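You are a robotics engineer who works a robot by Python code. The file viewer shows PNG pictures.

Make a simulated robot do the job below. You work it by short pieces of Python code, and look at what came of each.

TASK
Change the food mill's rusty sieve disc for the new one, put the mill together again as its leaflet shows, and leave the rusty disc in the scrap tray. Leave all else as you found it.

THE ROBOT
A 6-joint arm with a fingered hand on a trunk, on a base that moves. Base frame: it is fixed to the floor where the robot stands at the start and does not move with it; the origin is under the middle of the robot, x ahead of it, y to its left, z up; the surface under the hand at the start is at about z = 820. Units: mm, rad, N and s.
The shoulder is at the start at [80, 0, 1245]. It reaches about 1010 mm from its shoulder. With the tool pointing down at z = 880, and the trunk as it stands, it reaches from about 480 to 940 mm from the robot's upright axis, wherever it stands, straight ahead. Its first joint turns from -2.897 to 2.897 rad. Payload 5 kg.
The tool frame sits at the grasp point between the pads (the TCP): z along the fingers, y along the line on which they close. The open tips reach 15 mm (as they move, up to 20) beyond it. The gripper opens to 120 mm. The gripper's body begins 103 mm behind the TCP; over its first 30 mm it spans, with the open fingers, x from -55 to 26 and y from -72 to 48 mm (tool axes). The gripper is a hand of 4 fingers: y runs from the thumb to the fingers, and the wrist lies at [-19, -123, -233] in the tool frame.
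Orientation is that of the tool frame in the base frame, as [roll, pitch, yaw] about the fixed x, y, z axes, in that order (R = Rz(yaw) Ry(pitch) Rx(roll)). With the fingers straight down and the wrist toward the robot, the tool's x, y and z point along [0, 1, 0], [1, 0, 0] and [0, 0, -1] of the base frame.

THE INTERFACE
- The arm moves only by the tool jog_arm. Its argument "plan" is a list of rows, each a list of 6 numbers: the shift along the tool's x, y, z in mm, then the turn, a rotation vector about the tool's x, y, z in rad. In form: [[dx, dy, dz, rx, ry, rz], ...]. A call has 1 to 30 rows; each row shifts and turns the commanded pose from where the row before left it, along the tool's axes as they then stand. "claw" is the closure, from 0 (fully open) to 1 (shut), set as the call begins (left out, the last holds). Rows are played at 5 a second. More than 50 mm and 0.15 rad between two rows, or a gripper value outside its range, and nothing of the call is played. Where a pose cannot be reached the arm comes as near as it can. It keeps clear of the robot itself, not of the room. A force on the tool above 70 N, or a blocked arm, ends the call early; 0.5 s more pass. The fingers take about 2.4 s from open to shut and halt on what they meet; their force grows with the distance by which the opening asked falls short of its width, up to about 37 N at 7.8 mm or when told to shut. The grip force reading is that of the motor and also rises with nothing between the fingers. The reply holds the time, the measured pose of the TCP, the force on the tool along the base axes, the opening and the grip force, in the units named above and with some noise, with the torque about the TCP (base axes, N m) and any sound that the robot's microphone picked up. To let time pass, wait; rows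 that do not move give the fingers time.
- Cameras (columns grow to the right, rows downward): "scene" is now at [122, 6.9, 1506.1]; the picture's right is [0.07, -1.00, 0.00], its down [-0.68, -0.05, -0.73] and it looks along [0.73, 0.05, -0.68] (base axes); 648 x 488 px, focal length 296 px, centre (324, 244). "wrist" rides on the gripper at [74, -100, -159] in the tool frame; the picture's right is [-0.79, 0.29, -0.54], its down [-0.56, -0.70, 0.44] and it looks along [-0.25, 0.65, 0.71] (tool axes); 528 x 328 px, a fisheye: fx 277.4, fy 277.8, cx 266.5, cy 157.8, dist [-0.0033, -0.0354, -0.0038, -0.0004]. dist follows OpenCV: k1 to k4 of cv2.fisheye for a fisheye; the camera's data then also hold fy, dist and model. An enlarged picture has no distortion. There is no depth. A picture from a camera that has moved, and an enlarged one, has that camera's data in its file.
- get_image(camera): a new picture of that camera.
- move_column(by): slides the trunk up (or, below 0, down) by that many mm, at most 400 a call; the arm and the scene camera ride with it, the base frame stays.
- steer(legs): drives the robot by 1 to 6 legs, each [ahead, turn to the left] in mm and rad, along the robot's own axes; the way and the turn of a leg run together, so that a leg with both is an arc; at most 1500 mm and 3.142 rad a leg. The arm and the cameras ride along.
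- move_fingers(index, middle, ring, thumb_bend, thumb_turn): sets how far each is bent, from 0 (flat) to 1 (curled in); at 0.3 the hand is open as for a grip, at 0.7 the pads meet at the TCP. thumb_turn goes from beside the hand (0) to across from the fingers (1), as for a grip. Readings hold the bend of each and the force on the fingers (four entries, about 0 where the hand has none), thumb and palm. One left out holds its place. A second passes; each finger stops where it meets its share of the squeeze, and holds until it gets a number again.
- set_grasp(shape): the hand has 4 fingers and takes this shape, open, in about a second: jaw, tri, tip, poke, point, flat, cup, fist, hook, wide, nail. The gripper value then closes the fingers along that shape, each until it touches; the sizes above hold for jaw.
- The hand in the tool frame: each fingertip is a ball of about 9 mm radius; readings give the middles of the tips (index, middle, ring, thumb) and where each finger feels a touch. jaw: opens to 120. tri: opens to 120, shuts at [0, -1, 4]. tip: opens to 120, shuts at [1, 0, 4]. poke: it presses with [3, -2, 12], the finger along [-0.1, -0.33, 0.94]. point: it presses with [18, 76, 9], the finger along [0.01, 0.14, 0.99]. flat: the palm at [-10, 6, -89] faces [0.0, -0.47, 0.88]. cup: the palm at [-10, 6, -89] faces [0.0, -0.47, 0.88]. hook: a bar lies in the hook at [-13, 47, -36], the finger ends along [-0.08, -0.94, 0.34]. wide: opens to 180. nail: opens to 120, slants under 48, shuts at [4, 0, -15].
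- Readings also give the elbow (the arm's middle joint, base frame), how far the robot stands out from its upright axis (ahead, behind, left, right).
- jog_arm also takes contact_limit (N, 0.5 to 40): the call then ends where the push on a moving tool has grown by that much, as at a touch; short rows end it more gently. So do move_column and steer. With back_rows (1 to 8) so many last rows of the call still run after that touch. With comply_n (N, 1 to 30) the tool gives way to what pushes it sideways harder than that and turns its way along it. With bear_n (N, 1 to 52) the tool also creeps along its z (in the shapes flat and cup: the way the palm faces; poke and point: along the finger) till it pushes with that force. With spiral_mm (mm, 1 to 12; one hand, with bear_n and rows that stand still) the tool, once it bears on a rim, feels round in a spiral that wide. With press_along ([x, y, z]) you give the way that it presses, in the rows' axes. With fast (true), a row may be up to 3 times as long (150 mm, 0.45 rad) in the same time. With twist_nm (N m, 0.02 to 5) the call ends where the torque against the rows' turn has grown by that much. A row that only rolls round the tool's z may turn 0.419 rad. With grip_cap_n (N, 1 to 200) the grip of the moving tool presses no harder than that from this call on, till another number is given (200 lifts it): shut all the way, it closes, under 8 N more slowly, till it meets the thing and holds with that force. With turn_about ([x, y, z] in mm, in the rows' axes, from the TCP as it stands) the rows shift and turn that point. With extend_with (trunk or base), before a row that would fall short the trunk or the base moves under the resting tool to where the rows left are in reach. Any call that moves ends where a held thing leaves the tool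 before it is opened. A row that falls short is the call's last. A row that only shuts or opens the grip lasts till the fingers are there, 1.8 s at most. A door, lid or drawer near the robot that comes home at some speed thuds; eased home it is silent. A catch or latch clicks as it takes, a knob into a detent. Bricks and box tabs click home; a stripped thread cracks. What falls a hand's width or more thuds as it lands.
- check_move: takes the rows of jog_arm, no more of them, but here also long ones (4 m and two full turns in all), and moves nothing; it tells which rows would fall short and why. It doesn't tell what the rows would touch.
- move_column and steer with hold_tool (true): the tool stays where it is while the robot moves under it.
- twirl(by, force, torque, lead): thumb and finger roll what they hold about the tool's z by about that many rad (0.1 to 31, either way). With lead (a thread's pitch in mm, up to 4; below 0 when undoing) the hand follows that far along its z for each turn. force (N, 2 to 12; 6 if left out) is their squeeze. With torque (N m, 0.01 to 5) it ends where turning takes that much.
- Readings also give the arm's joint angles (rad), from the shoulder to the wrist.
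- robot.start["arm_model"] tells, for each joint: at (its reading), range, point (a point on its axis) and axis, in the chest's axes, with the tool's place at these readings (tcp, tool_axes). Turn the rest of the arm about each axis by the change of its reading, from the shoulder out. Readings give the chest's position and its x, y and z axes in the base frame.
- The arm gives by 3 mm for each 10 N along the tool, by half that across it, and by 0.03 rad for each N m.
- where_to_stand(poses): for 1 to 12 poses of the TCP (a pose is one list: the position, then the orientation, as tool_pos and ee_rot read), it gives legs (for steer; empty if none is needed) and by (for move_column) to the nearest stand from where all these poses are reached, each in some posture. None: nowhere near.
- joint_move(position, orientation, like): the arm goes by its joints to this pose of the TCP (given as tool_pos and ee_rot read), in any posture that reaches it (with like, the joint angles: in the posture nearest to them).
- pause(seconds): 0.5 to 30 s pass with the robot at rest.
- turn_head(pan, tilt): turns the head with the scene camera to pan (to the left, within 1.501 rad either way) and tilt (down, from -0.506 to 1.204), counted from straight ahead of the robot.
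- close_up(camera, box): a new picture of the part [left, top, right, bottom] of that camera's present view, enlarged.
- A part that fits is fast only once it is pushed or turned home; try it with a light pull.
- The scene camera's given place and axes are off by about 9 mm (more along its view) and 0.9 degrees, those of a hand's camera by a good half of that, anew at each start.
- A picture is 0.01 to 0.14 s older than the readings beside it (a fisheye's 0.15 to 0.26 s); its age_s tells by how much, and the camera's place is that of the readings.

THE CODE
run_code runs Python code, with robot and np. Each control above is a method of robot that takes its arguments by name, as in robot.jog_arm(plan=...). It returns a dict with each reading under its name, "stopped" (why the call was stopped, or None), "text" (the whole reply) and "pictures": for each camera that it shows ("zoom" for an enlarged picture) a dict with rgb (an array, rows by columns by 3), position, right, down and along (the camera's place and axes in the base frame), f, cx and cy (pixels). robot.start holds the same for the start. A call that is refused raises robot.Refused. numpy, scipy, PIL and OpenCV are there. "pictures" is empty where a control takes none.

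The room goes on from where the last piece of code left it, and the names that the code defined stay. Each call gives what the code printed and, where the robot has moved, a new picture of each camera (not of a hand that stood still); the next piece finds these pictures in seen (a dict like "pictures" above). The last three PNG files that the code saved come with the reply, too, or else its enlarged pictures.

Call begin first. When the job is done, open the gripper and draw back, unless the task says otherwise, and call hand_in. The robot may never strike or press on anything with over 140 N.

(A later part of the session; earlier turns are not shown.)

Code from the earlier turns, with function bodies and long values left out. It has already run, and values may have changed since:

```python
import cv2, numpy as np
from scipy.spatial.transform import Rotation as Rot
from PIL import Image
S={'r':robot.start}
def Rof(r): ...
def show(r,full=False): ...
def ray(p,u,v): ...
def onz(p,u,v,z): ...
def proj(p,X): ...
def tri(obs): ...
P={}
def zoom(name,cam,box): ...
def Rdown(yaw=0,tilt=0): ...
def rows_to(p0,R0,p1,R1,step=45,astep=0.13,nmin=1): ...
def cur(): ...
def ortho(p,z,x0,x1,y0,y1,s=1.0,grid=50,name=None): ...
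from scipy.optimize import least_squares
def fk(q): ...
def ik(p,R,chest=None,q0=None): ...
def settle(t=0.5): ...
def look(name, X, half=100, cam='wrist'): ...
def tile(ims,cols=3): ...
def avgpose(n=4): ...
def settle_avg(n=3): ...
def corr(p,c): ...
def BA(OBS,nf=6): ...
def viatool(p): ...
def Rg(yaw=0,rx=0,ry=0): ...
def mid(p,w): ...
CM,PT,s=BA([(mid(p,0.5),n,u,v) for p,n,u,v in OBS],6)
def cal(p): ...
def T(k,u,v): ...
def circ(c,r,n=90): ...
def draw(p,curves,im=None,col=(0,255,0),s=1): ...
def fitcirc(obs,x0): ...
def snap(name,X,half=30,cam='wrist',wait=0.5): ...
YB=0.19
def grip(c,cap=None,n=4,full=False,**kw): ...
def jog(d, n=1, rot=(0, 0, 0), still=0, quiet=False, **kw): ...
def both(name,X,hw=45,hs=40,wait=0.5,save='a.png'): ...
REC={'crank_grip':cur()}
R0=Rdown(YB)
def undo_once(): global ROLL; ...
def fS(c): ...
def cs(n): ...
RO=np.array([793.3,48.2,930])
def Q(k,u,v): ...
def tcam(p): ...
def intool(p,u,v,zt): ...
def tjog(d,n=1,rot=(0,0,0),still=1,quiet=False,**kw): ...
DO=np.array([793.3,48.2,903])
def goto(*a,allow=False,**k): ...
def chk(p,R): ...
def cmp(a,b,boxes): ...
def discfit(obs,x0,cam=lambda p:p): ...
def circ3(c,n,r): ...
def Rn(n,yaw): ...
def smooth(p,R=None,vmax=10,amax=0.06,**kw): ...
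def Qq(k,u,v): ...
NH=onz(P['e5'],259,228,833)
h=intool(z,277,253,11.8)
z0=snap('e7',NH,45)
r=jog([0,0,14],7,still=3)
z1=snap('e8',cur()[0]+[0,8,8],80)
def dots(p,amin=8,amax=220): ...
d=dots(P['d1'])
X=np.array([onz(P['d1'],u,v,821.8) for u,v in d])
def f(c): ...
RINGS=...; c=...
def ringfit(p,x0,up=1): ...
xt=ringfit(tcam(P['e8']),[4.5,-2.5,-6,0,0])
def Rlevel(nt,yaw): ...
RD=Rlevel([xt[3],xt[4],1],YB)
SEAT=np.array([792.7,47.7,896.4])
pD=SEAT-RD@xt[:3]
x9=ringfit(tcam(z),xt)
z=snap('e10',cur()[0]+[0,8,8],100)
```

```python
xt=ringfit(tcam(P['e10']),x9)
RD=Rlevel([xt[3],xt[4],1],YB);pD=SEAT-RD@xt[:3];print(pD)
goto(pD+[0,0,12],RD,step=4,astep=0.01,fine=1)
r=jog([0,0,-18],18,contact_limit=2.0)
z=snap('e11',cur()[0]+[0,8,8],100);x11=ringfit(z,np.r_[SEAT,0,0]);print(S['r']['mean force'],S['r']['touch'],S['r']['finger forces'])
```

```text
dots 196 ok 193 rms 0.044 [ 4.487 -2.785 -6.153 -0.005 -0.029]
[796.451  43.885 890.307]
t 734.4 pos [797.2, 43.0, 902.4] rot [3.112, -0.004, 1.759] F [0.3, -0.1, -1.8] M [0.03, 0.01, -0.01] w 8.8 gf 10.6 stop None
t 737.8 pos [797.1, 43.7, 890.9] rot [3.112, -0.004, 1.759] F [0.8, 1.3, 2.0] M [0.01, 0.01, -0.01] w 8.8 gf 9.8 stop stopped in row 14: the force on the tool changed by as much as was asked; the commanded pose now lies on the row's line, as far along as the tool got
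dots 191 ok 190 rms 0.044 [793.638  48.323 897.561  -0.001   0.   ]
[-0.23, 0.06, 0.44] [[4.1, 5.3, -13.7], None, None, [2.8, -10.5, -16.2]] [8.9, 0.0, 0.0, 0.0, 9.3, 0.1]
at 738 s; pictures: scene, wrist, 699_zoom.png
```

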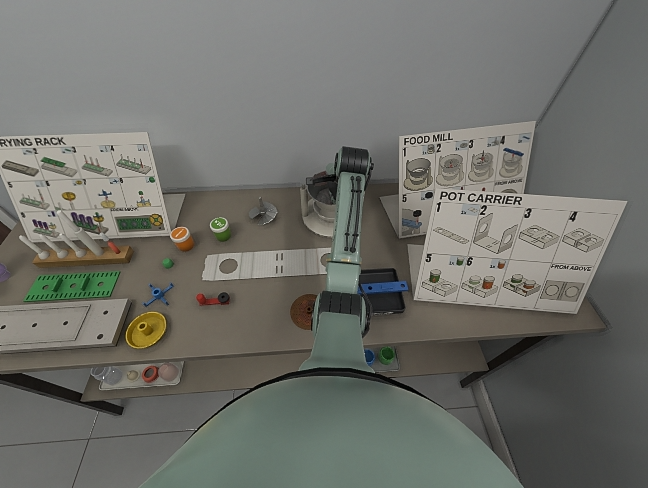

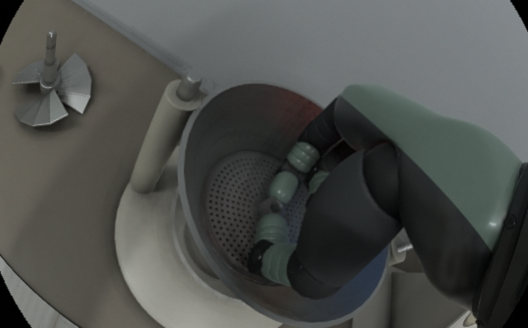

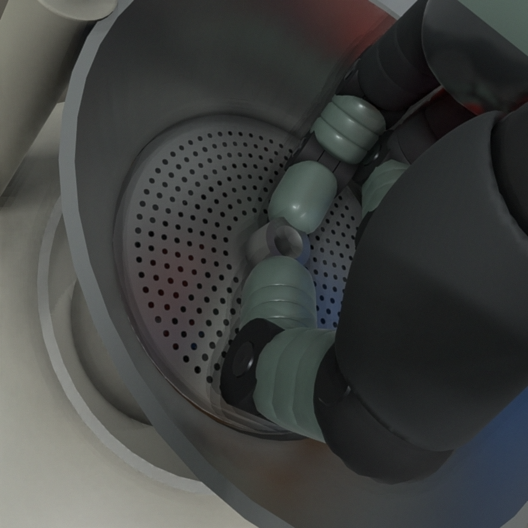

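```python
r=robot.jog_arm(plan=[[0]*6]*5,bear_n=3);show(r);print(r['mean force'])
r=jog([0,0,1],1,quiet=True)
r=grip(0.82,n=4);print(r.get('touch'),r['mean force'])
r=jog([0,0,20],7,contact_limit=3);assert not r['stopped']
goto([795,45,1000],R0,step=20,quiet=True)
ims=[]
for k,(p,yaw) in enumerate([([790,-10,1010],0.19),([760,60,1000],-0.7)]):
    goto(p,Rdown(yaw),quiet=True);z=snap('u%d'%k,DO,55,wait=0.8);ims.append(z['rgb']);ringfit(z,np.r_[SEAT,0,0])
for k in ('o0','o1','o2'):
    try: ringfit(P[k],np.r_[SEAT,0,0])
    except Exception as ex: print(ex)
Image.fromarray(tile(ims,2)).save('a.png')
```

```text
t 739.4 pos [797.2, 43.5, 890.8] rot [3.112, -0.004, 1.759] F [-0.6, 0.5, 3.0] M [0.02, 0.01, 0.03] w 9.1 gf 10.0 stop None
[0.11, -0.15, 1.41]
t 741.7 pos [798.8, 44.2, 891.0] rot [3.115, -0.006, 1.761] F [3.7, 1.4, 1.4] M [-0.04, 0.11, 0.0] w 25.7 gf 0.0 stop None
tips [[3.7, 19.2, -14.8], [-11.0, -5.0, -56.8], [-32.2, -8.9, -64.9], [3.1, -24.6, -17.3]] ff [0.0, 0.1, 0.0, 0.0, 3.6, 0.0]
[None, None, None, [-2.1, -59.2, -18.0]] [1.65, 0.2, 1.35]
t 743.4 pos [797.5, 44.4, 911.2] rot [3.112, -0.002, 1.761] F [-0.2, -0.7, -0.2] M [0.0, 0.0, -0.01] w 23.2 gf 0.1 stop None
dots 344 ok 344 rms 0.036 [793.129  48.318 896.1    -0.004   0.002]
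dots 344 ok 342 rms 0.032 [791.907  48.552 895.652  -0.001   0.001]
dots 277 ok 277 rms 0.042 [791.817  46.528 895.83   -0.002  -0.002]
dots 305 ok 304 rms 0.036 [792.301  46.306 895.403  -0.      0.003]
dots 196 ok 195 rms 0.061 [792.049  47.278 896.428  -0.004  -0.001]
at 749 s; pictures: scene, wrist, a.png
```

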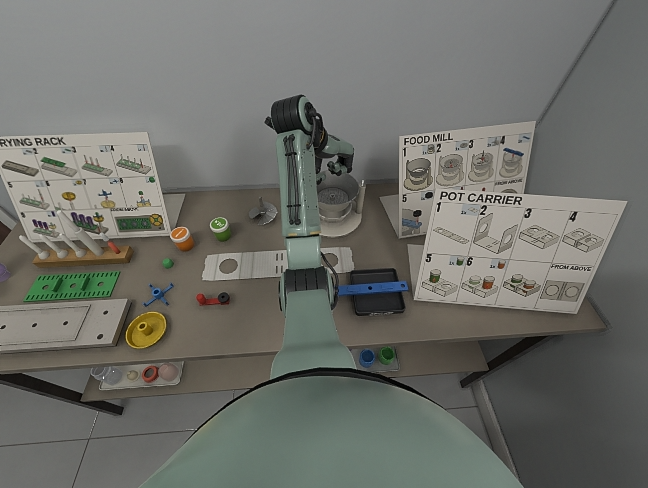

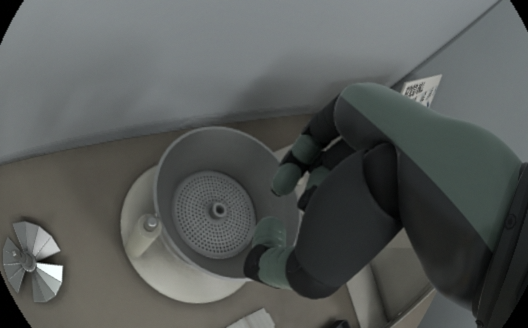

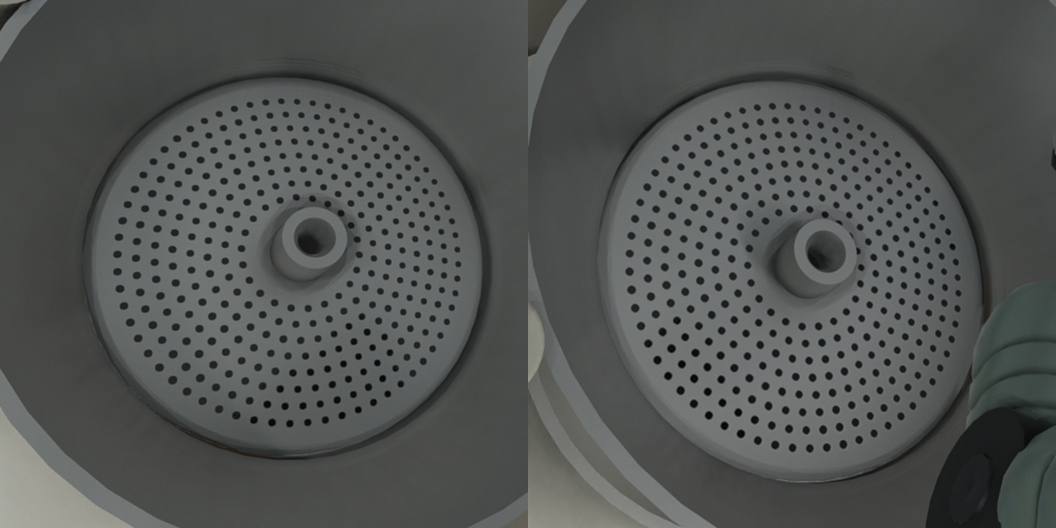

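```python
def rotor_pts(m):
    R_,z0,z1,span=m;out={}
    for b,a0 in dict(B=41,A=161,C=281).items():
        for i in range(5):
            a=np.radians(a0+span*i/4);out[b+str(i)]=np.array([R_*np.cos(a),R_*np.sin(a),z0+(z1-z0)*i/4])
    out['top']=np.array([0,0,76.5]);return out
RM=[47,0,18,96]   # origin: on the axis, at the height of the blades' low ends
def pose_apply(x,X): return Rot.from_rotvec([x[3],x[4],0]).apply(Rot.from_rotvec([0,0,x[5]]).apply(X))+x[:3]
def pnp(p,pk,x0,model):
    def f(x): return np.concatenate([proj(p,pose_apply(x,model[n]))[0]-uv for n,uv in pk.items()])
    s=least_squares(f,x0,x_scale=[1,1,1,.02,.02,.02]);print('pnp',s.x,'rms px',np.sqrt(np.mean(s.fun**2)).round(2));return s.x
def sh(d,du=0,dv=0): return {k:(u-du,v-dv) for k,(u,v) in d.items()}
RP={'r6':sh(dict(B0=(682,120),B1=(621,132),B2=(578,179),B3=(551,250),B4=(560,338),A0=(578,436),A1=(655,486),A2=(746,497),A3=(826,468),A4=(888,411),C0=(876,351),C4=(777,101)),528),
'r5':dict(B0=(178,115),B1=(119,119),B2=(66,154),B3=(27,217),B4=(25,302),A0=(29,406),A1=(96,470),A2=(185,496),A3=(272,481),C4=(273,111),top=(356,200)),
'r13':sh(dict(B0=(735,114),B1=(683,126),B2=(637,164),B3=(610,227),B4=(614,300),A0=(627,383),A1=(690,428),A2=(764,441),A3=(836,419),A4=(893,373),C4=(817,104),top=(877,194)),528),
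'r0':sh(dict(B0=(752,201),B4=(623,292),A0=(627,386),A4=(885,437),A3=(823,461),A2=(752,461),C0=(888,417),C4=(833,195),top=(890,185)),528),
'r1':sh(dict(B0=(118,714),B4=(185,949),A0=(232,991),A4=(424,817),C0=(380,774),C4=(192,651),top=(376,713),B1=(87,766),B2=(88,829),B3=(121,895),A3=(409,882),A2=(369,944),A1=(307,982)),0,528)}
X0={'r6':[792,47,899,0,0,.17],'r5':[792,47,899,0,0,0],'r13':[772,270,821,0,0,.17],'r0':[792,47,899,0,0,0],'r1':[792,47,899,0,0,0]}
ks=list(RP)
def fall(y):
    m=rotor_pts([y[0],0,y[1],y[2]]);m['top']=np.array([0,0,y[3]])
    return np.r_[np.concatenate([proj(P[k],pose_apply(y[4+6*i:10+6*i],m[n]))[0]-uv for i,k in enumerate(ks) for n,uv in RP[k].items()]),(y[0]-47)*10]
s=least_squares(fall,np.r_[47,18,96,77,np.ravel([X0[k] for k in ks])],x_scale='jac');print(s.x[:4],np.sqrt(np.mean(s.fun**2)));print(s.x[4:].reshape(-1,6))
ROT=rotor_pts([s.x[0],0,s.x[1],s.x[2]]);ROT['top']=np.array([0,0,s.x[3]])
xr=s.x[4:].reshape(-1,6)[2];ROT_YAW0=s.x[4:].reshape(-1,6)[1][5]
RTOP=pose_apply(xr,ROT['top']);YR=YB+xr[5]-ROT_YAW0;print(RTOP,YR)
goto([770,150,1020],R0,quiet=True)
S['r']=robot.set_grasp(shape='tip')
goto([RTOP[0],RTOP[1],990],Rdown(YR),claw=0.7,quiet=True)
goto(RTOP-Rdown(YR)@np.array([0.8,-1.2,25]),Rdown(YR),fine=1,step=20)
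z=snap('w1',RTOP-[0,0,30],65)
```

```text
[47.    17.57  95.65  77.811] 0.9890364043353658
[[793.676  47.395 899.817  -0.011  -0.002   0.162]
 [793.549  47.928 900.581  -0.009  -0.016   0.006]
 [768.775 272.458 822.52   -0.016  -0.008   0.117]
 [792.685  48.356 899.032  -0.013  -0.006  -0.   ]
 [793.397  47.886 900.191  -0.001  -0.006   0.008]]
[768.155 273.731 900.319] 0.30142974638896
t 754.7 pos [770.1, 275.2, 926.6] rot [3.141, -0.007, 1.867] F [0.1, -0.4, -0.1] M [0.01, -0.04, -0.03] w 35.7 gf 0.1 stop None
at 755 s; pictures: scene, wrist, 722_zoom.png
```

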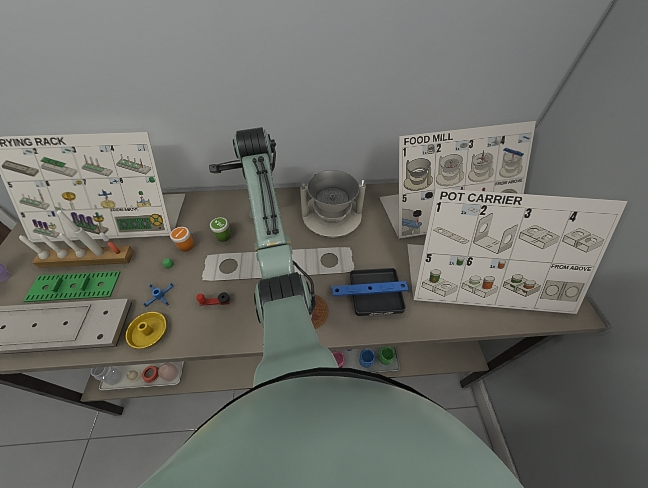

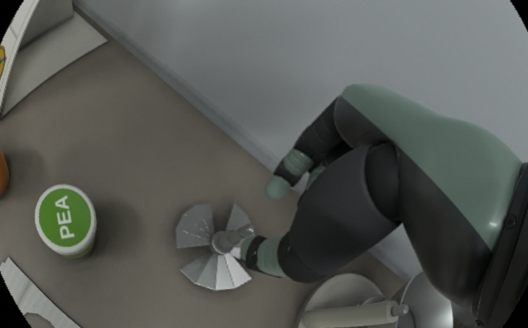

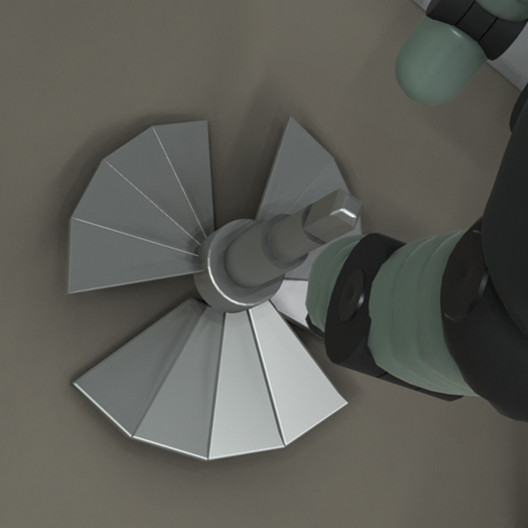

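```python
h=intool(z,350,202,27.9);print(h)
tjog([h[0]-0.6,h[1]+1.2,0],quiet=True)
r=jog([0,0,-32.5],11,still=1,contact_limit=3)
z=snap('w2',cur()[0]-[0,0,30],65)
```

```text
[-2.224 -0.38  27.9  ]
t 758.6 pos [772.0, 273.1, 892.0] rot [-3.14, -0.007, 1.869] F [-0.6, -0.3, -0.5] M [0.02, -0.01, 0.05] w 35.7 gf 0.1 stop None
at 759 s; pictures: scene, wrist, 728_zoom.png
```

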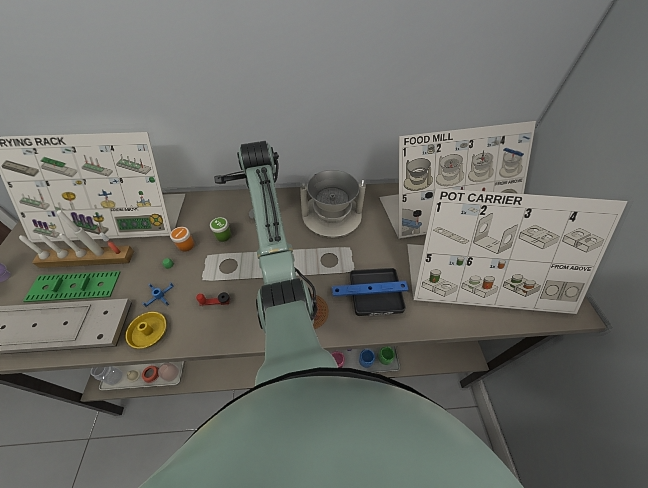

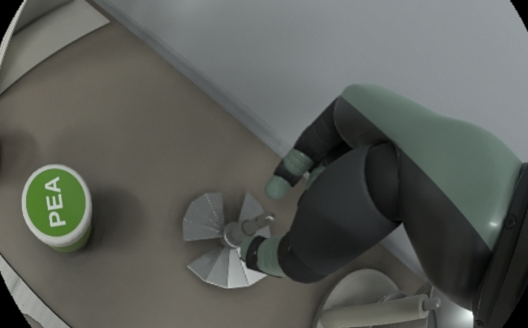

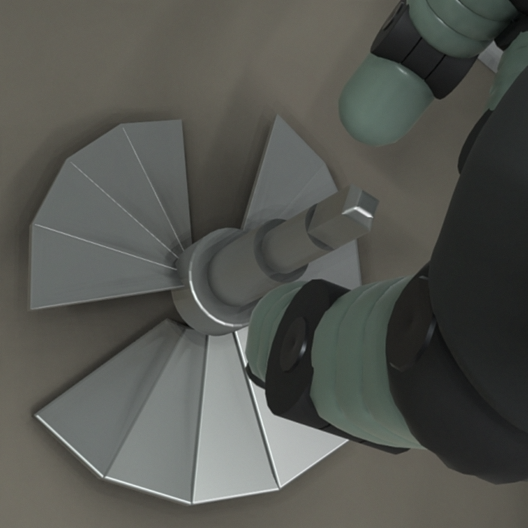

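```python
h5=intool(P['r5'],356,200,-5);h=intool(z,366,203,-6);print(h5,h)
tjog([h[0]-h5[0],h[1]-h5[1],-0.5],quiet=True)
r=grip(1.0,15);print(r['touch'],r['mean force'])
r=jog([0,0,15],6,still=3);print(r['mean force'],r['touch'])
z=snap('w3',cur()[0]-[0,0,30],65)
```

```text
[ 0.973 -1.631 -5.   ] [ 0.005 -2.15  -6.   ]
t 762.2 pos [770.7, 271.9, 892.7] rot [3.14, -0.008, 1.866] F [-0.6, -0.2, 1.3] M [0.04, -0.06, 0.0] w 1.1 gf 14.7 stop None
tips [[3.0, 7.6, 5.0], [-11.0, -3.6, -68.1], [-33.1, -7.1, -76.3], [-0.9, -14.2, 3.4]] ff [14.1, 0.0, 0.1, 0.0, 14.0, 0.0]
[[1.3, 2.4, 8.2], None, None, [0.2, -6.5, 4.0]] [0.01, 0.01, 0.74]
t 764.1 pos [769.9, 270.8, 909.1] rot [-3.139, -0.006, 1.867] F [0.3, 0.7, -0.2] M [0.06, -0.05, -0.01] w 1.1 gf 15.2 stop None
[-0.04, -0.29, -0.48] [[2.1, 1.0, 6.1], None, None, [1.3, -5.1, 5.0]]
at 765 s; pictures: scene, wrist, 735_zoom.png
```

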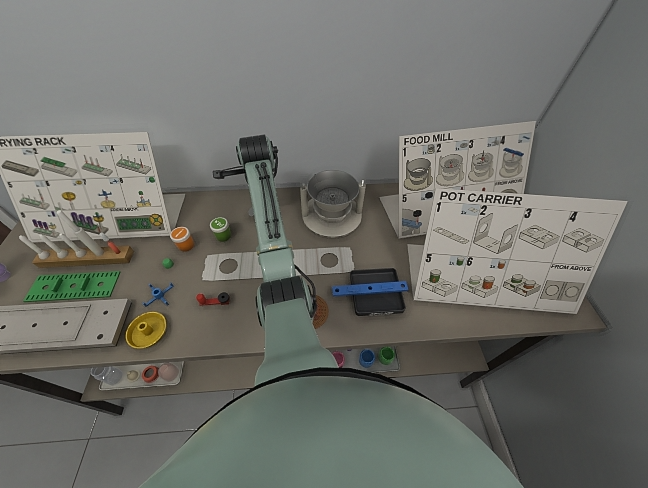

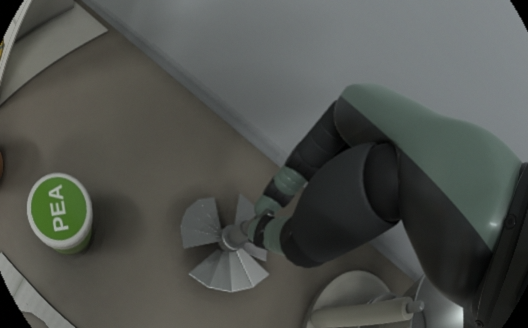

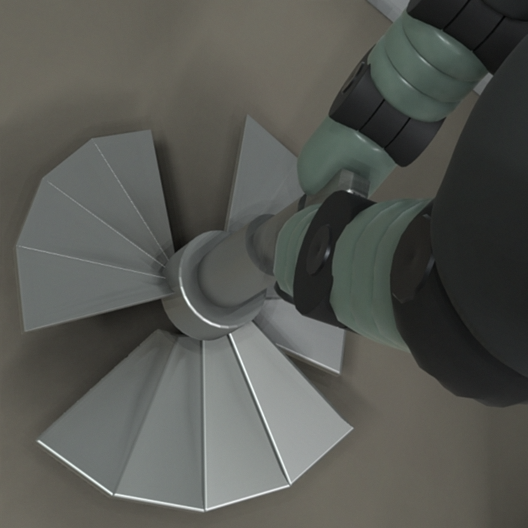

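```python
pk=dict(B0=(150,130),B1=(94,139),B2=(46,178),B3=(17,246),B4=(24,331),A0=(37,440),A1=(113,495),A2=(204,511),A3=(290,485),A4=(353,428),C0=(341,372),C4=(249,114))
def ucam(p):
    # camera in an upright frame that rides with the tool (origin TCP, as if yaw=0)
    q=tcam(p);R=Rdown(0)
    for k in ('position','right','down','along'): q[k]=R@q[k]
    return q
xa=pnp(ucam(P['w3']),pk,[0,0,-72,0,0,0],ROT);print('top',pose_apply(xa,ROT['top']))
x6=pnp(ucam(P['r6']),RP['r6'],[0,0,-72,0,0,0],ROT);print('top',pose_apply(x6,ROT['top']))
x5=pnp(ucam(P['r5']),RP['r5'],[0,0,-72,0,0,0],ROT);print('top',pose_apply(x5,ROT['top']))
pk9=sh(dict(B0=(680,128),B1=(622,139),B2=(573,181),B3=(545,252),B4=(552,337),A0=(566,442),A1=(643,494),A2=(733,509),A3=(818,483),A4=(881,427),C0=(870,368),C4=(775,114)),528)
x9=pnp(ucam(P['r9']),pk9,[0,0,-72,0,0,0],ROT);print('top',pose_apply(x9,ROT['top']))
```

```text
pnp [ -7.507   0.255 -69.958  -0.019   0.069  -0.087] rms px 0.82
top [-2.135  1.725  7.653]
pnp [ -1.586   0.124 -71.156  -0.016  -0.004  -0.026] rms px 1.2
top [-1.935  1.405  6.644]
pnp [ -1.501   0.615 -70.547  -0.018  -0.019  -0.183] rms px 0.95
top [-3.005  2.     7.237]
pnp [ -3.23   -0.054 -70.884  -0.021   0.021  -0.067] rms px 0.88
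top [-1.598  1.583  6.893]
at 765 s; pictures: none, as the robot has not moved
```

```python
pl=[[0,12,0,0,0,0],[0]*6,[0,-12,0,0,0,0],[0]*6,[-12,0,0,0,0,0],[0]*6,[12,0,0,0,0,0],[0]*6,[0]*6]
r=show(robot.jog_arm(plan=pl));print(r['touch'],r['fingertips'])
z=snap('w4',cur()[0]-[0,0,30],65,wait=3)
def track(pa,pka,pb,win=21):
    # carry picks from picture pa to pb (both wrist zooms; the thing rides with the tool)
    Ka=np.array([[pa['f'],0,pa['cx']],[0,pa['f'],pa['cy']],[0,0,1]]);Kb=np.array([[pb['f'],0,pb['cx']],[0,pb['f'],pb['cy']],[0,0,1]])
    H=Kb@np.linalg.inv(Ka)
    A=cv2.warpPerspective(cv2.cvtColor(pa['rgb'],cv2.COLOR_RGB2GRAY),H,(528,528));B=cv2.cvtColor(pb['rgb'],cv2.COLOR_RGB2GRAY)
    p0=cv2.perspectiveTransform(np.array([list(pka.values())],np.float32),H)[0]
    p1,st,err=cv2.calcOpticalFlowPyrLK(A,B,p0.reshape(-1,1,2),None,winSize=(win,win),maxLevel=2)
    return {k:tuple(p1[i,0]) for i,k in enumerate(pka) if st[i]}
pk4=track(P['w3'],pk,z);xa=pnp(ucam(z),pk4,xa,ROT);print(S['r']['width'])
Image.fromarray(draw(ucam(z),[pose_apply(xa,v) for v in ROT.values()])).save('a.png')
```

```text
t 766.6 pos [772.8, 270.1, 908.6] rot [3.137, -0.004, 1.867] F [-0.2, 0.3, -0.6] M [0.02, 0.02, 0.02] w 1.1 gf 15.1 stop None
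[[2.0, 1.0, 6.1], None, None, [1.2, -6.9, 4.7]] [[3.0, 7.6, 5.0], [-10.7, -3.3, -68.6], [-33.1, -4.8, -78.1], [0.1, -12.5, 3.0]]
pnp [ -7.496   0.171 -70.157  -0.019   0.07   -0.087] rms px 0.92
1.1
at 770 s; pictures: scene, wrist, a.png
```

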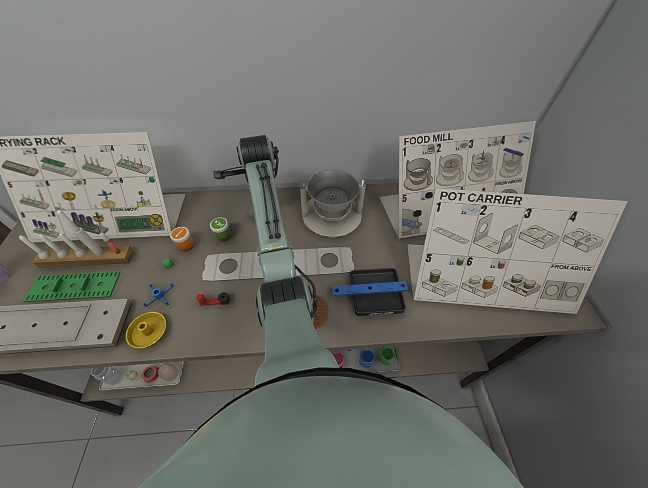

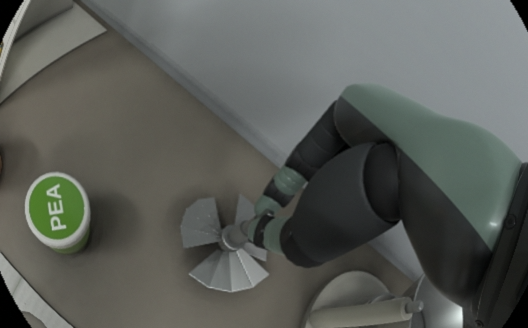

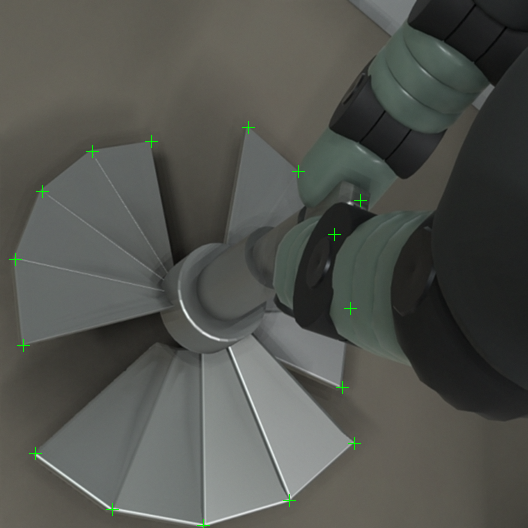

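```python
def rotor_target(xa,org,yaw_rotor=0.006,bias=(-0.013,-0.008)):
    Rt=Rot.from_rotvec([xa[3]-bias[0],xa[4]-bias[1],0]).as_matrix()
    Rw=Rot.from_rotvec([0,0,yaw_rotor-xa[5]]).as_matrix()@Rt.T
    return np.array(org)-Rw@xa[:3],Rw@Rdown(0)
ORG=np.array([792.8,48.4,900.0])
pR,RR=rotor_target(xa,ORG);print(pR,RR[:,2])
smooth([772,270,1062],None,vmax=12)
smooth([pR[0],pR[1],1062],RR,vmax=12)
z=snap('w5',cur()[0]-[0,0,30],65);pk5=track(P['w4'],pk4,z);xa=pnp(ucam(z),pk5,xa,ROT)
pR,RR=rotor_target(xa,ORG)
smooth(pR+[0,0,25],RR,vmax=7)
z=snap('w6',cur()[0]-[0,0,45],70);pk6=track(P['w5'],pk5,z);xb=pnp(z,pk6,np.r_[ORG+[0,0,25],0,0,0],ROT)
xd=ringfit(z,[792.5,48.4,896,0,0])
Image.fromarray(draw(z,[pose_apply(xb,v) for v in ROT.values()]+[circ(xd[:3]+[0,0,12],8),xb[:3]])).save('a.png')
```

```text
[794.845  48.021 970.526] [ 0.077  0.013 -0.997]
t 774.2 pos [771.7, 269.4, 1061.4] rot [3.137, -0.004, 1.867] F [-0.4, 0.7, -1.4] M [-0.01, 0.03, 0.02] w 1.1 gf 14.9 stop None
t 780.5 pos [793.2, 48.1, 1064.6] rot [3.07, -0.003, 1.667] F [0.5, 0.3, -1.2] M [-0.01, -0.02, 0.0] w 1.4 gf 14.7 stop None
pnp [ -6.506  -1.214 -76.84   -0.009   0.119  -0.142] rms px 9.86
t 784.0 pos [791.1, 50.2, 1000.8] rot [3.009, -0.002, 1.719] F [-0.3, -1.4, -0.4] M [-0.03, 0.01, 0.02] w 1.1 gf 14.5 stop None
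pnp [780.537  56.184 951.277   0.451  -0.033   0.231] rms px 43.13
dots 94 ok 93 rms 0.064 [792.14   47.182 896.362  -0.001   0.001]
at 785 s; pictures: scene, wrist, a.png
```

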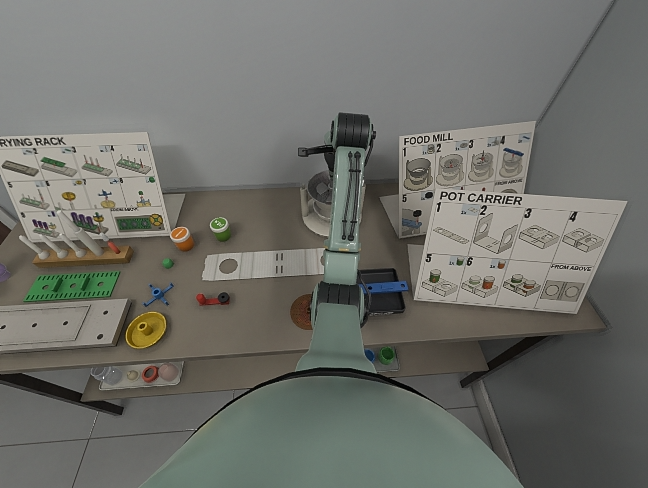

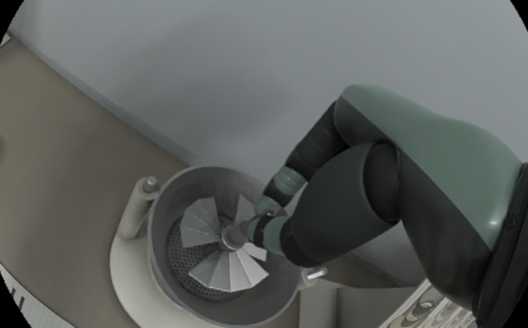

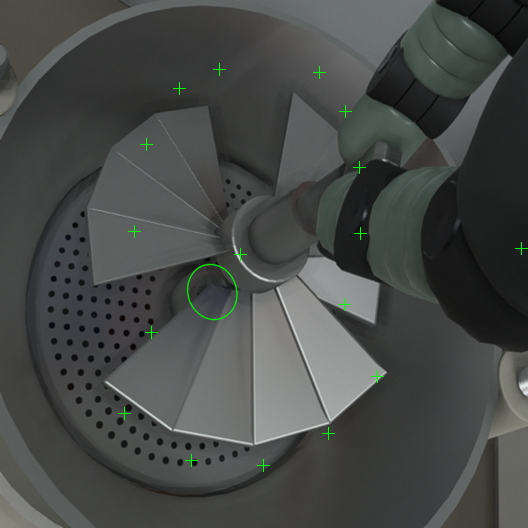

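```python
pk6=dict(B0=(207,106),B1=(157,114),B2=(113,149),B3=(88,208),B4=(95,285),A0=(105,381),A1=(173,430),A2=(254,444),A3=(330,422),A4=(386,372),C0=(376,323),C4=(294,92))
xa=pnp(ucam(P['w6']),pk6,[-7,0,-70,0,.07,-.08],ROT)
pR,RR=rotor_target(xa,ORG);print(pR)
smooth(pR+[0,0,22],RR,vmax=4,amax=0.015)
goto(pR+[0,0,16],RR,step=3,fine=1,contact_limit=2)
z=snap('w7',cur()[0]-[0,0,45],70)
xd=ringfit(z,[792.5,48.4,896,0,0])
Image.fromarray(draw(ucam(z),[pose_apply(xa,v) for v in ROT.values()])).save('a.png')
def upose(z,xa):
    M=z['tR']@Rdown(0).T;return z['tp']+M@xa[:3],M@Rot.from_rotvec([xa[3],xa[4],0]).apply([0,0,1])
print(upose(z,xa))
Rm=Rdown(0).T
xdu=ringfit(ucam(z),np.r_[(z['tR']@Rm).T@(xd[:3]-z['tp']),((z['tR']@Rm).T@[0,0,1])[:2]])
print('pin minus hub, base axes',(z['tR']@Rm)@(xa[:3]-xdu[:3]))
```

```text
pnp [ -7.552   0.507 -70.444  -0.016   0.072  -0.09 ] rms px 0.53
[794.738  47.833 970.821]
t 786.6 pos [794.8, 47.5, 992.9] rot [3.066, 0.003, 1.664] F [-1.0, 0.4, -0.6] M [-0.03, -0.02, -0.03] w 1.1 gf 15.3 stop None
t 788.3 pos [794.5, 47.8, 987.3] rot [3.058, -0.006, 1.667] F [0.2, 0.7, -1.1] M [-0.02, 0.04, 0.0] w 0.1 gf 15.1 stop None
dots 81 ok 79 rms 0.064 [791.762  47.655 896.67   -0.      0.002]
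(array([792.774,  48.57 , 916.475]), array([-0.012,  0.009,  1.   ]))
dots 81 ok 79 rms 0.064 [ -8.881  -0.685 -90.181   0.083   0.008]
pin minus hub, base axes [-0.425  1.038 19.786]
at 789 s; pictures: scene, wrist, a.png
```

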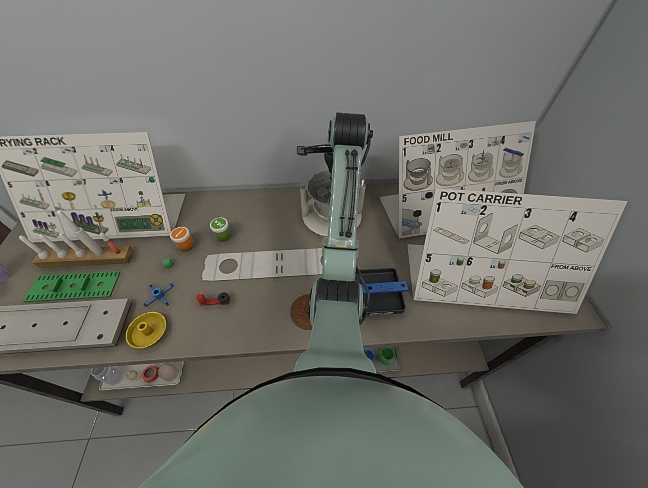

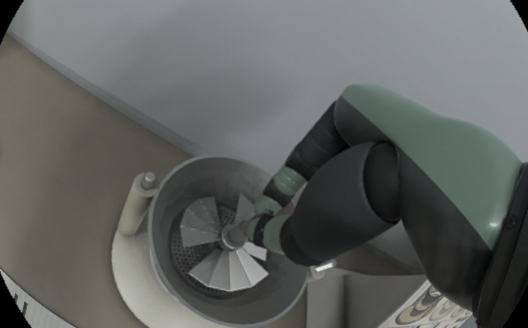

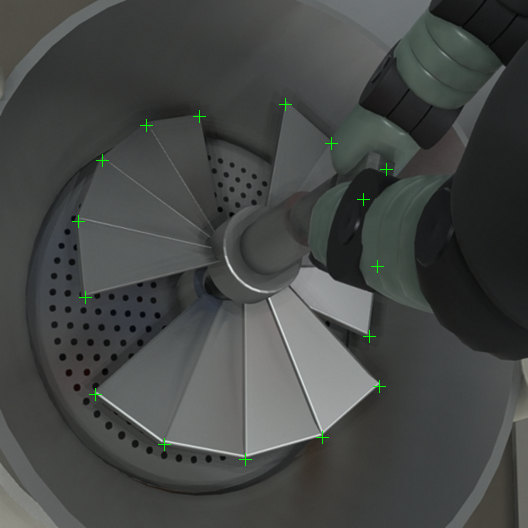

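```python
jog([0.4,-0.6,0],1,still=1,quiet=True)
r=jog([0,0,-21],21,contact_limit=2.0)
z=snap('w8',cur()[0]-[0,0,45],70);print(S['r']['mean force'],S['r']['touch'],cur()[0]-pR)
Image.fromarray(draw(ucam(z),[pose_apply(xa,v) for v in ROT.values()])).save('a.png')
```

```text
t 793.6 pos [794.0, 48.0, 970.5] rot [3.058, 0.001, 1.666] F [0.2, -1.3, 0.6] M [0.01, -0.02, -0.01] w 1.3 gf 15.2 stop stopped in row 19: the force on the tool changed by as much as was asked; the commanded pose now lies on the row's line, as far along as the tool got
[0.14, -0.24, 0.32] [[2.7, 1.3, 5.8], None, None, [1.2, -6.7, 5.2]] [-0.738  0.167 -0.321]
at 794 s; pictures: scene, wrist, a.png
```

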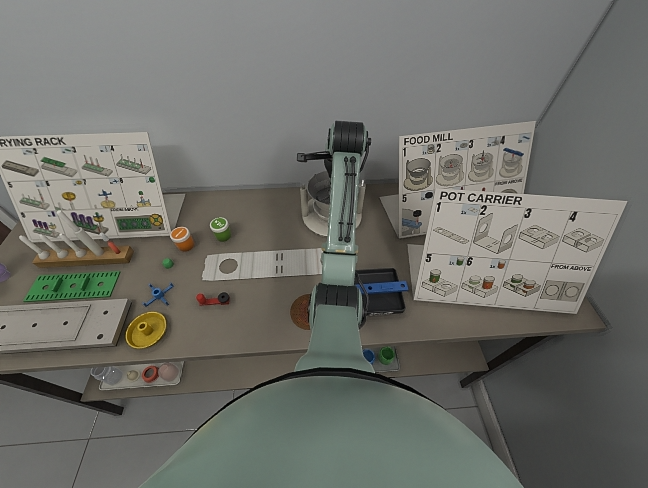

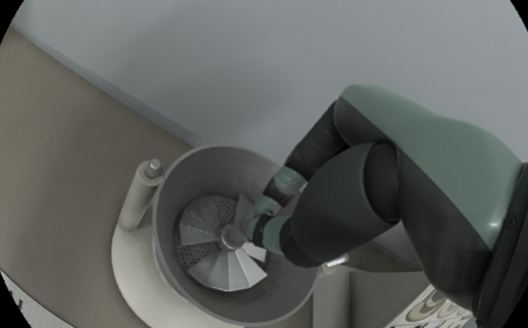

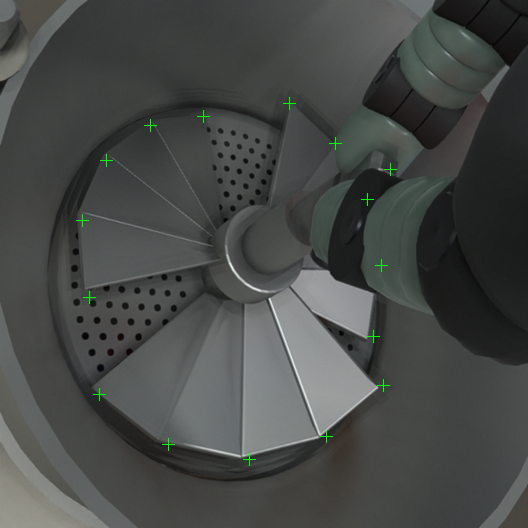

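```python
r=grip(0.7,n=4)
r=jog([0,0,40],5)
ims=[]
for k,(p,yaw) in enumerate([([700,-10,1020],0.19),([740,60,1025],-0.6),([790,-10,1030],0.6)]):
    goto(p,Rdown(yaw),quiet=True);z=snap('x%d'%k,RO,60,wait=0.8)
    ims.append(draw(z,[pose_apply(np.r_[ORG,-0.008,-0.006,0.006],v) for v in ROT.values()]))
Image.fromarray(tile(ims,3)).save('a.png')
```

```text
t 796.2 pos [794.1, 48.0, 970.3] rot [3.058, 0.001, 1.666] F [0.1, -0.8, 0.2] M [0.01, 0.02, -0.02] w 37.1 gf 0.0 stop None
tips [[0.1, 27.9, 5.6], [-12.4, -4.9, -56.1], [-32.4, -8.4, -67.4], [0.0, -29.1, 4.3]] ff [0.0, 0.1, 0.0, 0.0, 0.0, 0.1]
t 797.7 pos [792.6, 46.9, 1010.4] rot [3.058, 0.001, 1.666] F [0.4, 0.5, -0.1] M [-0.03, -0.04, 0.0] w 37.1 gf 0.0 stop None
at 805 s; pictures: scene, wrist, a.png
```

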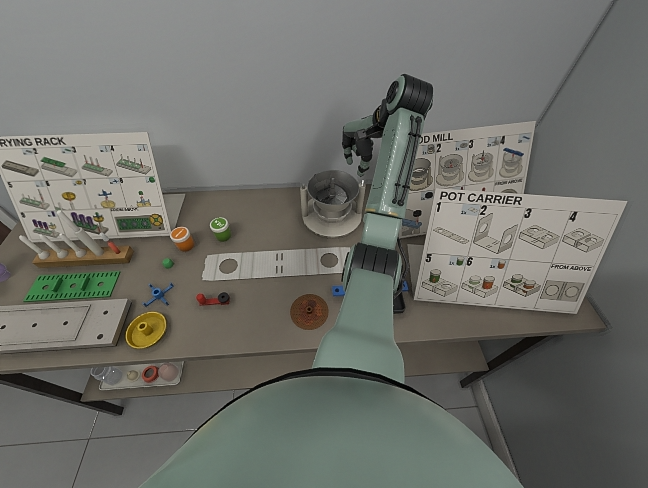

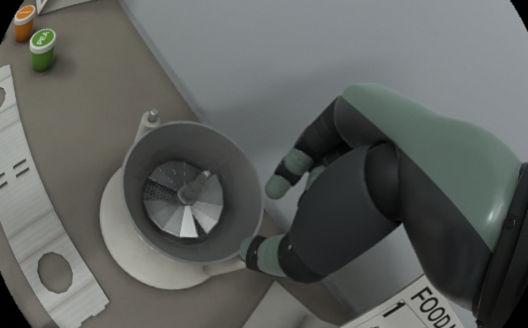

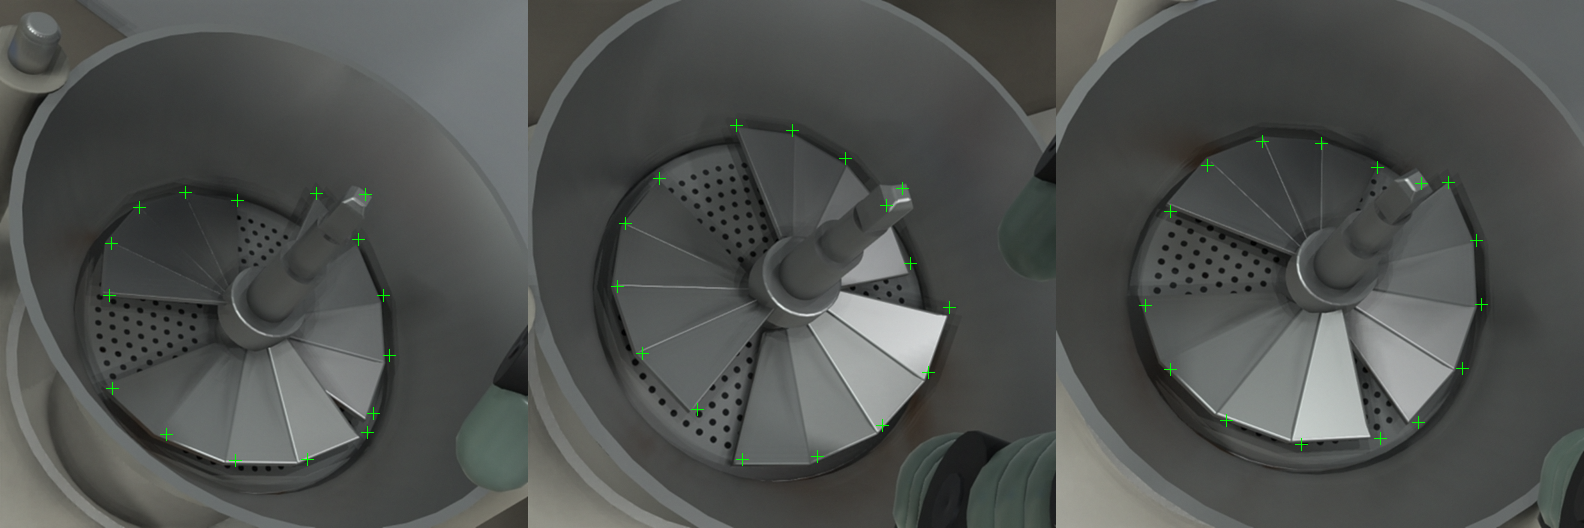

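```python
SH,e=tri([(P['x0'],361,192),(P['x1'],902-528,195),(P['x2'],1413-1056,178)]);print(SH,e)
goto([740,20,1030],R0,quiet=True)
r=show(robot.move_column(by=100,hold_tool=True))
goto([600,-20,1000],R0,quiet=True)
S['r']=robot.set_grasp(shape='tri')
goto([530,-60,930],R0,quiet=True,claw=0.6)
pb=REC['bar_park'][0]
goto(pb+[0,0,30],R0,quiet=True,step=20)
goto(pb+[0,0,-0.3],R0,step=6,contact_limit=3,fine=1)
z=snap('y0',cur()[0]-[0,0,5],130)
Image.fromarray(tile([P['b7']['rgb'],z['rgb']],2)).save('a.png')
print([(P[k]['f'],P[k]['cx'],P[k]['cy']) for k in ('b7','y0')])
```

```text
[789.994  50.276 979.398] [0.2, 0.1, 0.1]
t 808.6 pos [739.8, 19.8, 1029.6] rot [3.14, 0.003, 1.756] F [-0.7, -0.7, 0.3] M [0.02, 0.0, -0.03] w 37.1 gf 0.2 stop None
t 815.1 pos [515.8, -79.9, 850.0] rot [-3.14, 0.005, 1.758] F [0.5, -0.7, -0.2] M [0.01, 0.02, -0.02] w 47.9 gf 0.0 stop None
[(435.4, 265.1, 170.9), (435.4, 265.1, 170.9)]
at 816 s; pictures: scene, wrist, a.png
```

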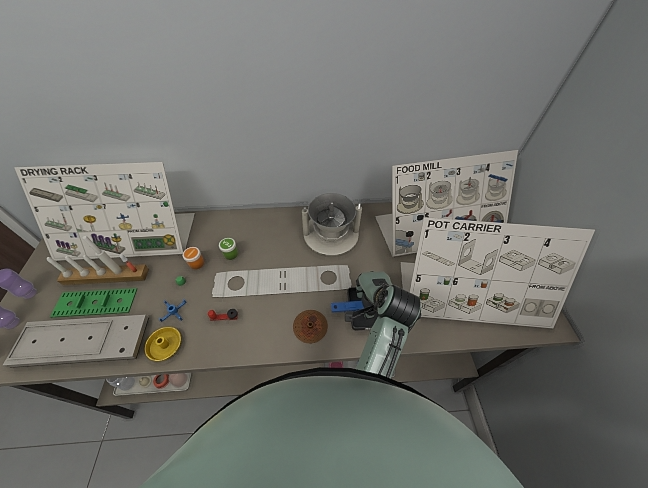

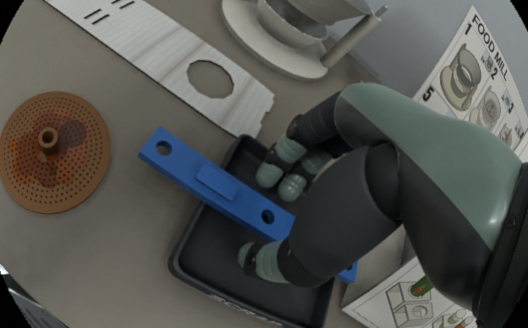

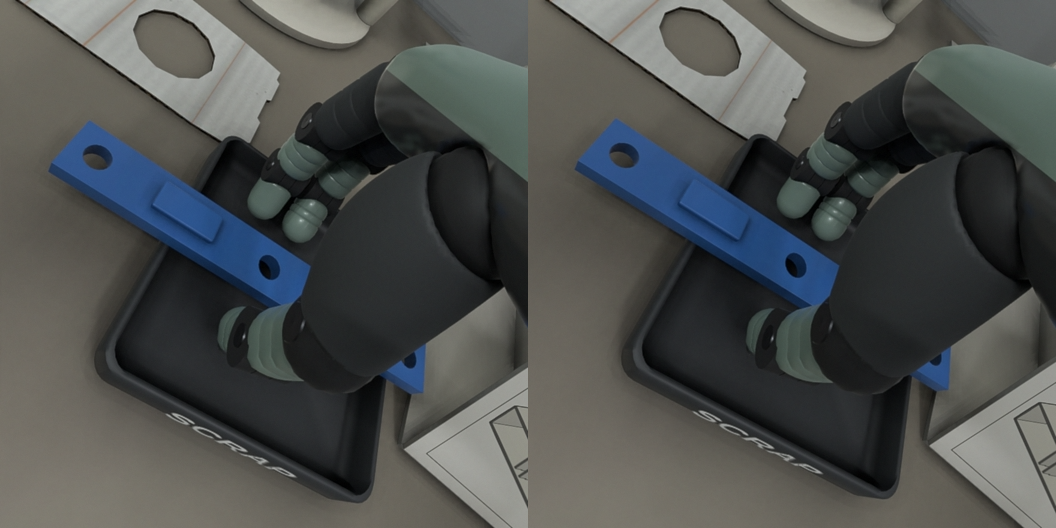

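```python
tjog([0.7,0.2,0],quiet=True)
r=grip(1.0,15);print(r['touch'],r['mean force'])
r=jog([0,0,20],7,still=2);print(r['mean force'],r['touch'])
smooth([520,-60,905],R0,vmax=10)
smooth([620,20,1015],R0,vmax=14)
smooth([793.8,48.4,1015],R0,vmax=14)
goto([793.8,48.4,1000],R0,step=5,fine=1,contact_limit=3)
z=snap('y1',cur()[0]-[0,0,5],115)
zs=[snap('y1%d'%i,cur()[0]+R0@np.array([xx,-2,8]),32,wait=0) for i,xx in enumerate((92,3,-90))]
Image.fromarray(tile([P['b43']['rgb'],z['rgb'],z['rgb']*0]+[q['rgb'] for q in zs],3)).save('a.png')
print([(P[k]['f'],P[k]['cx'],P[k]['cy']) for k in ('b43','y1')])
```

```text
t 818.6 pos [516.7, -78.9, 848.8] rot [-3.14, 0.005, 1.758] F [1.0, -0.3, 0.5] M [0.03, 0.0, -0.03] w 19.8 gf 14.9 stop None
tips [[12.1, 18.2, 5.0], [-11.8, 18.5, 5.8], [-32.2, -7.0, -76.2], [0.3, -21.8, 3.2]] ff [8.1, 6.4, 0.1, 0.0, 14.3, 0.0]
[[12.1, 11.0, 5.3], [-11.9, 10.7, 5.4], None, [0.0, -14.7, 2.8]] [-0.09, -0.09, 0.35]
t 820.7 pos [516.9, -78.5, 867.9] rot [-3.14, 0.005, 1.758] F [-0.3, 0.9, -0.3] M [0.01, -0.01, -0.04] w 19.9 gf 14.9 stop None
[0.26, 0.36, -0.72] [[12.4, 11.7, 5.1], [-11.3, 12.0, 5.3], None, [0.1, -14.9, 3.1]]
t 822.4 pos [518.8, -57.8, 907.0] rot [3.141, -0.004, 1.757] F [0.0, -0.3, -0.5] M [-0.02, -0.01, 0.0] w 19.8 gf 14.9 stop None
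t 826.5 pos [621.2, 20.3, 1014.0] rot [3.139, 0.0, 1.763] F [0.3, 0.3, -1.2] M [0.02, -0.02, 0.0] w 19.8 gf 14.7 stop None
t 830.8 pos [794.3, 47.8, 1015.3] rot [3.139, 0.0, 1.763] F [-0.5, 0.0, -1.1] M [0.02, -0.02, 0.02] w 19.5 gf 14.9 stop None
t 832.8 pos [794.3, 47.6, 1000.1] rot [-3.134, -0.005, 1.764] F [0.5, -0.4, -0.1] M [0.0, 0.01, -0.01] w 19.5 gf 14.7 stop None
[(505.5, 265.2, 127.5), (505.5, 270.6, 127.1)]
at 833 s; pictures: scene, wrist, a.png
```

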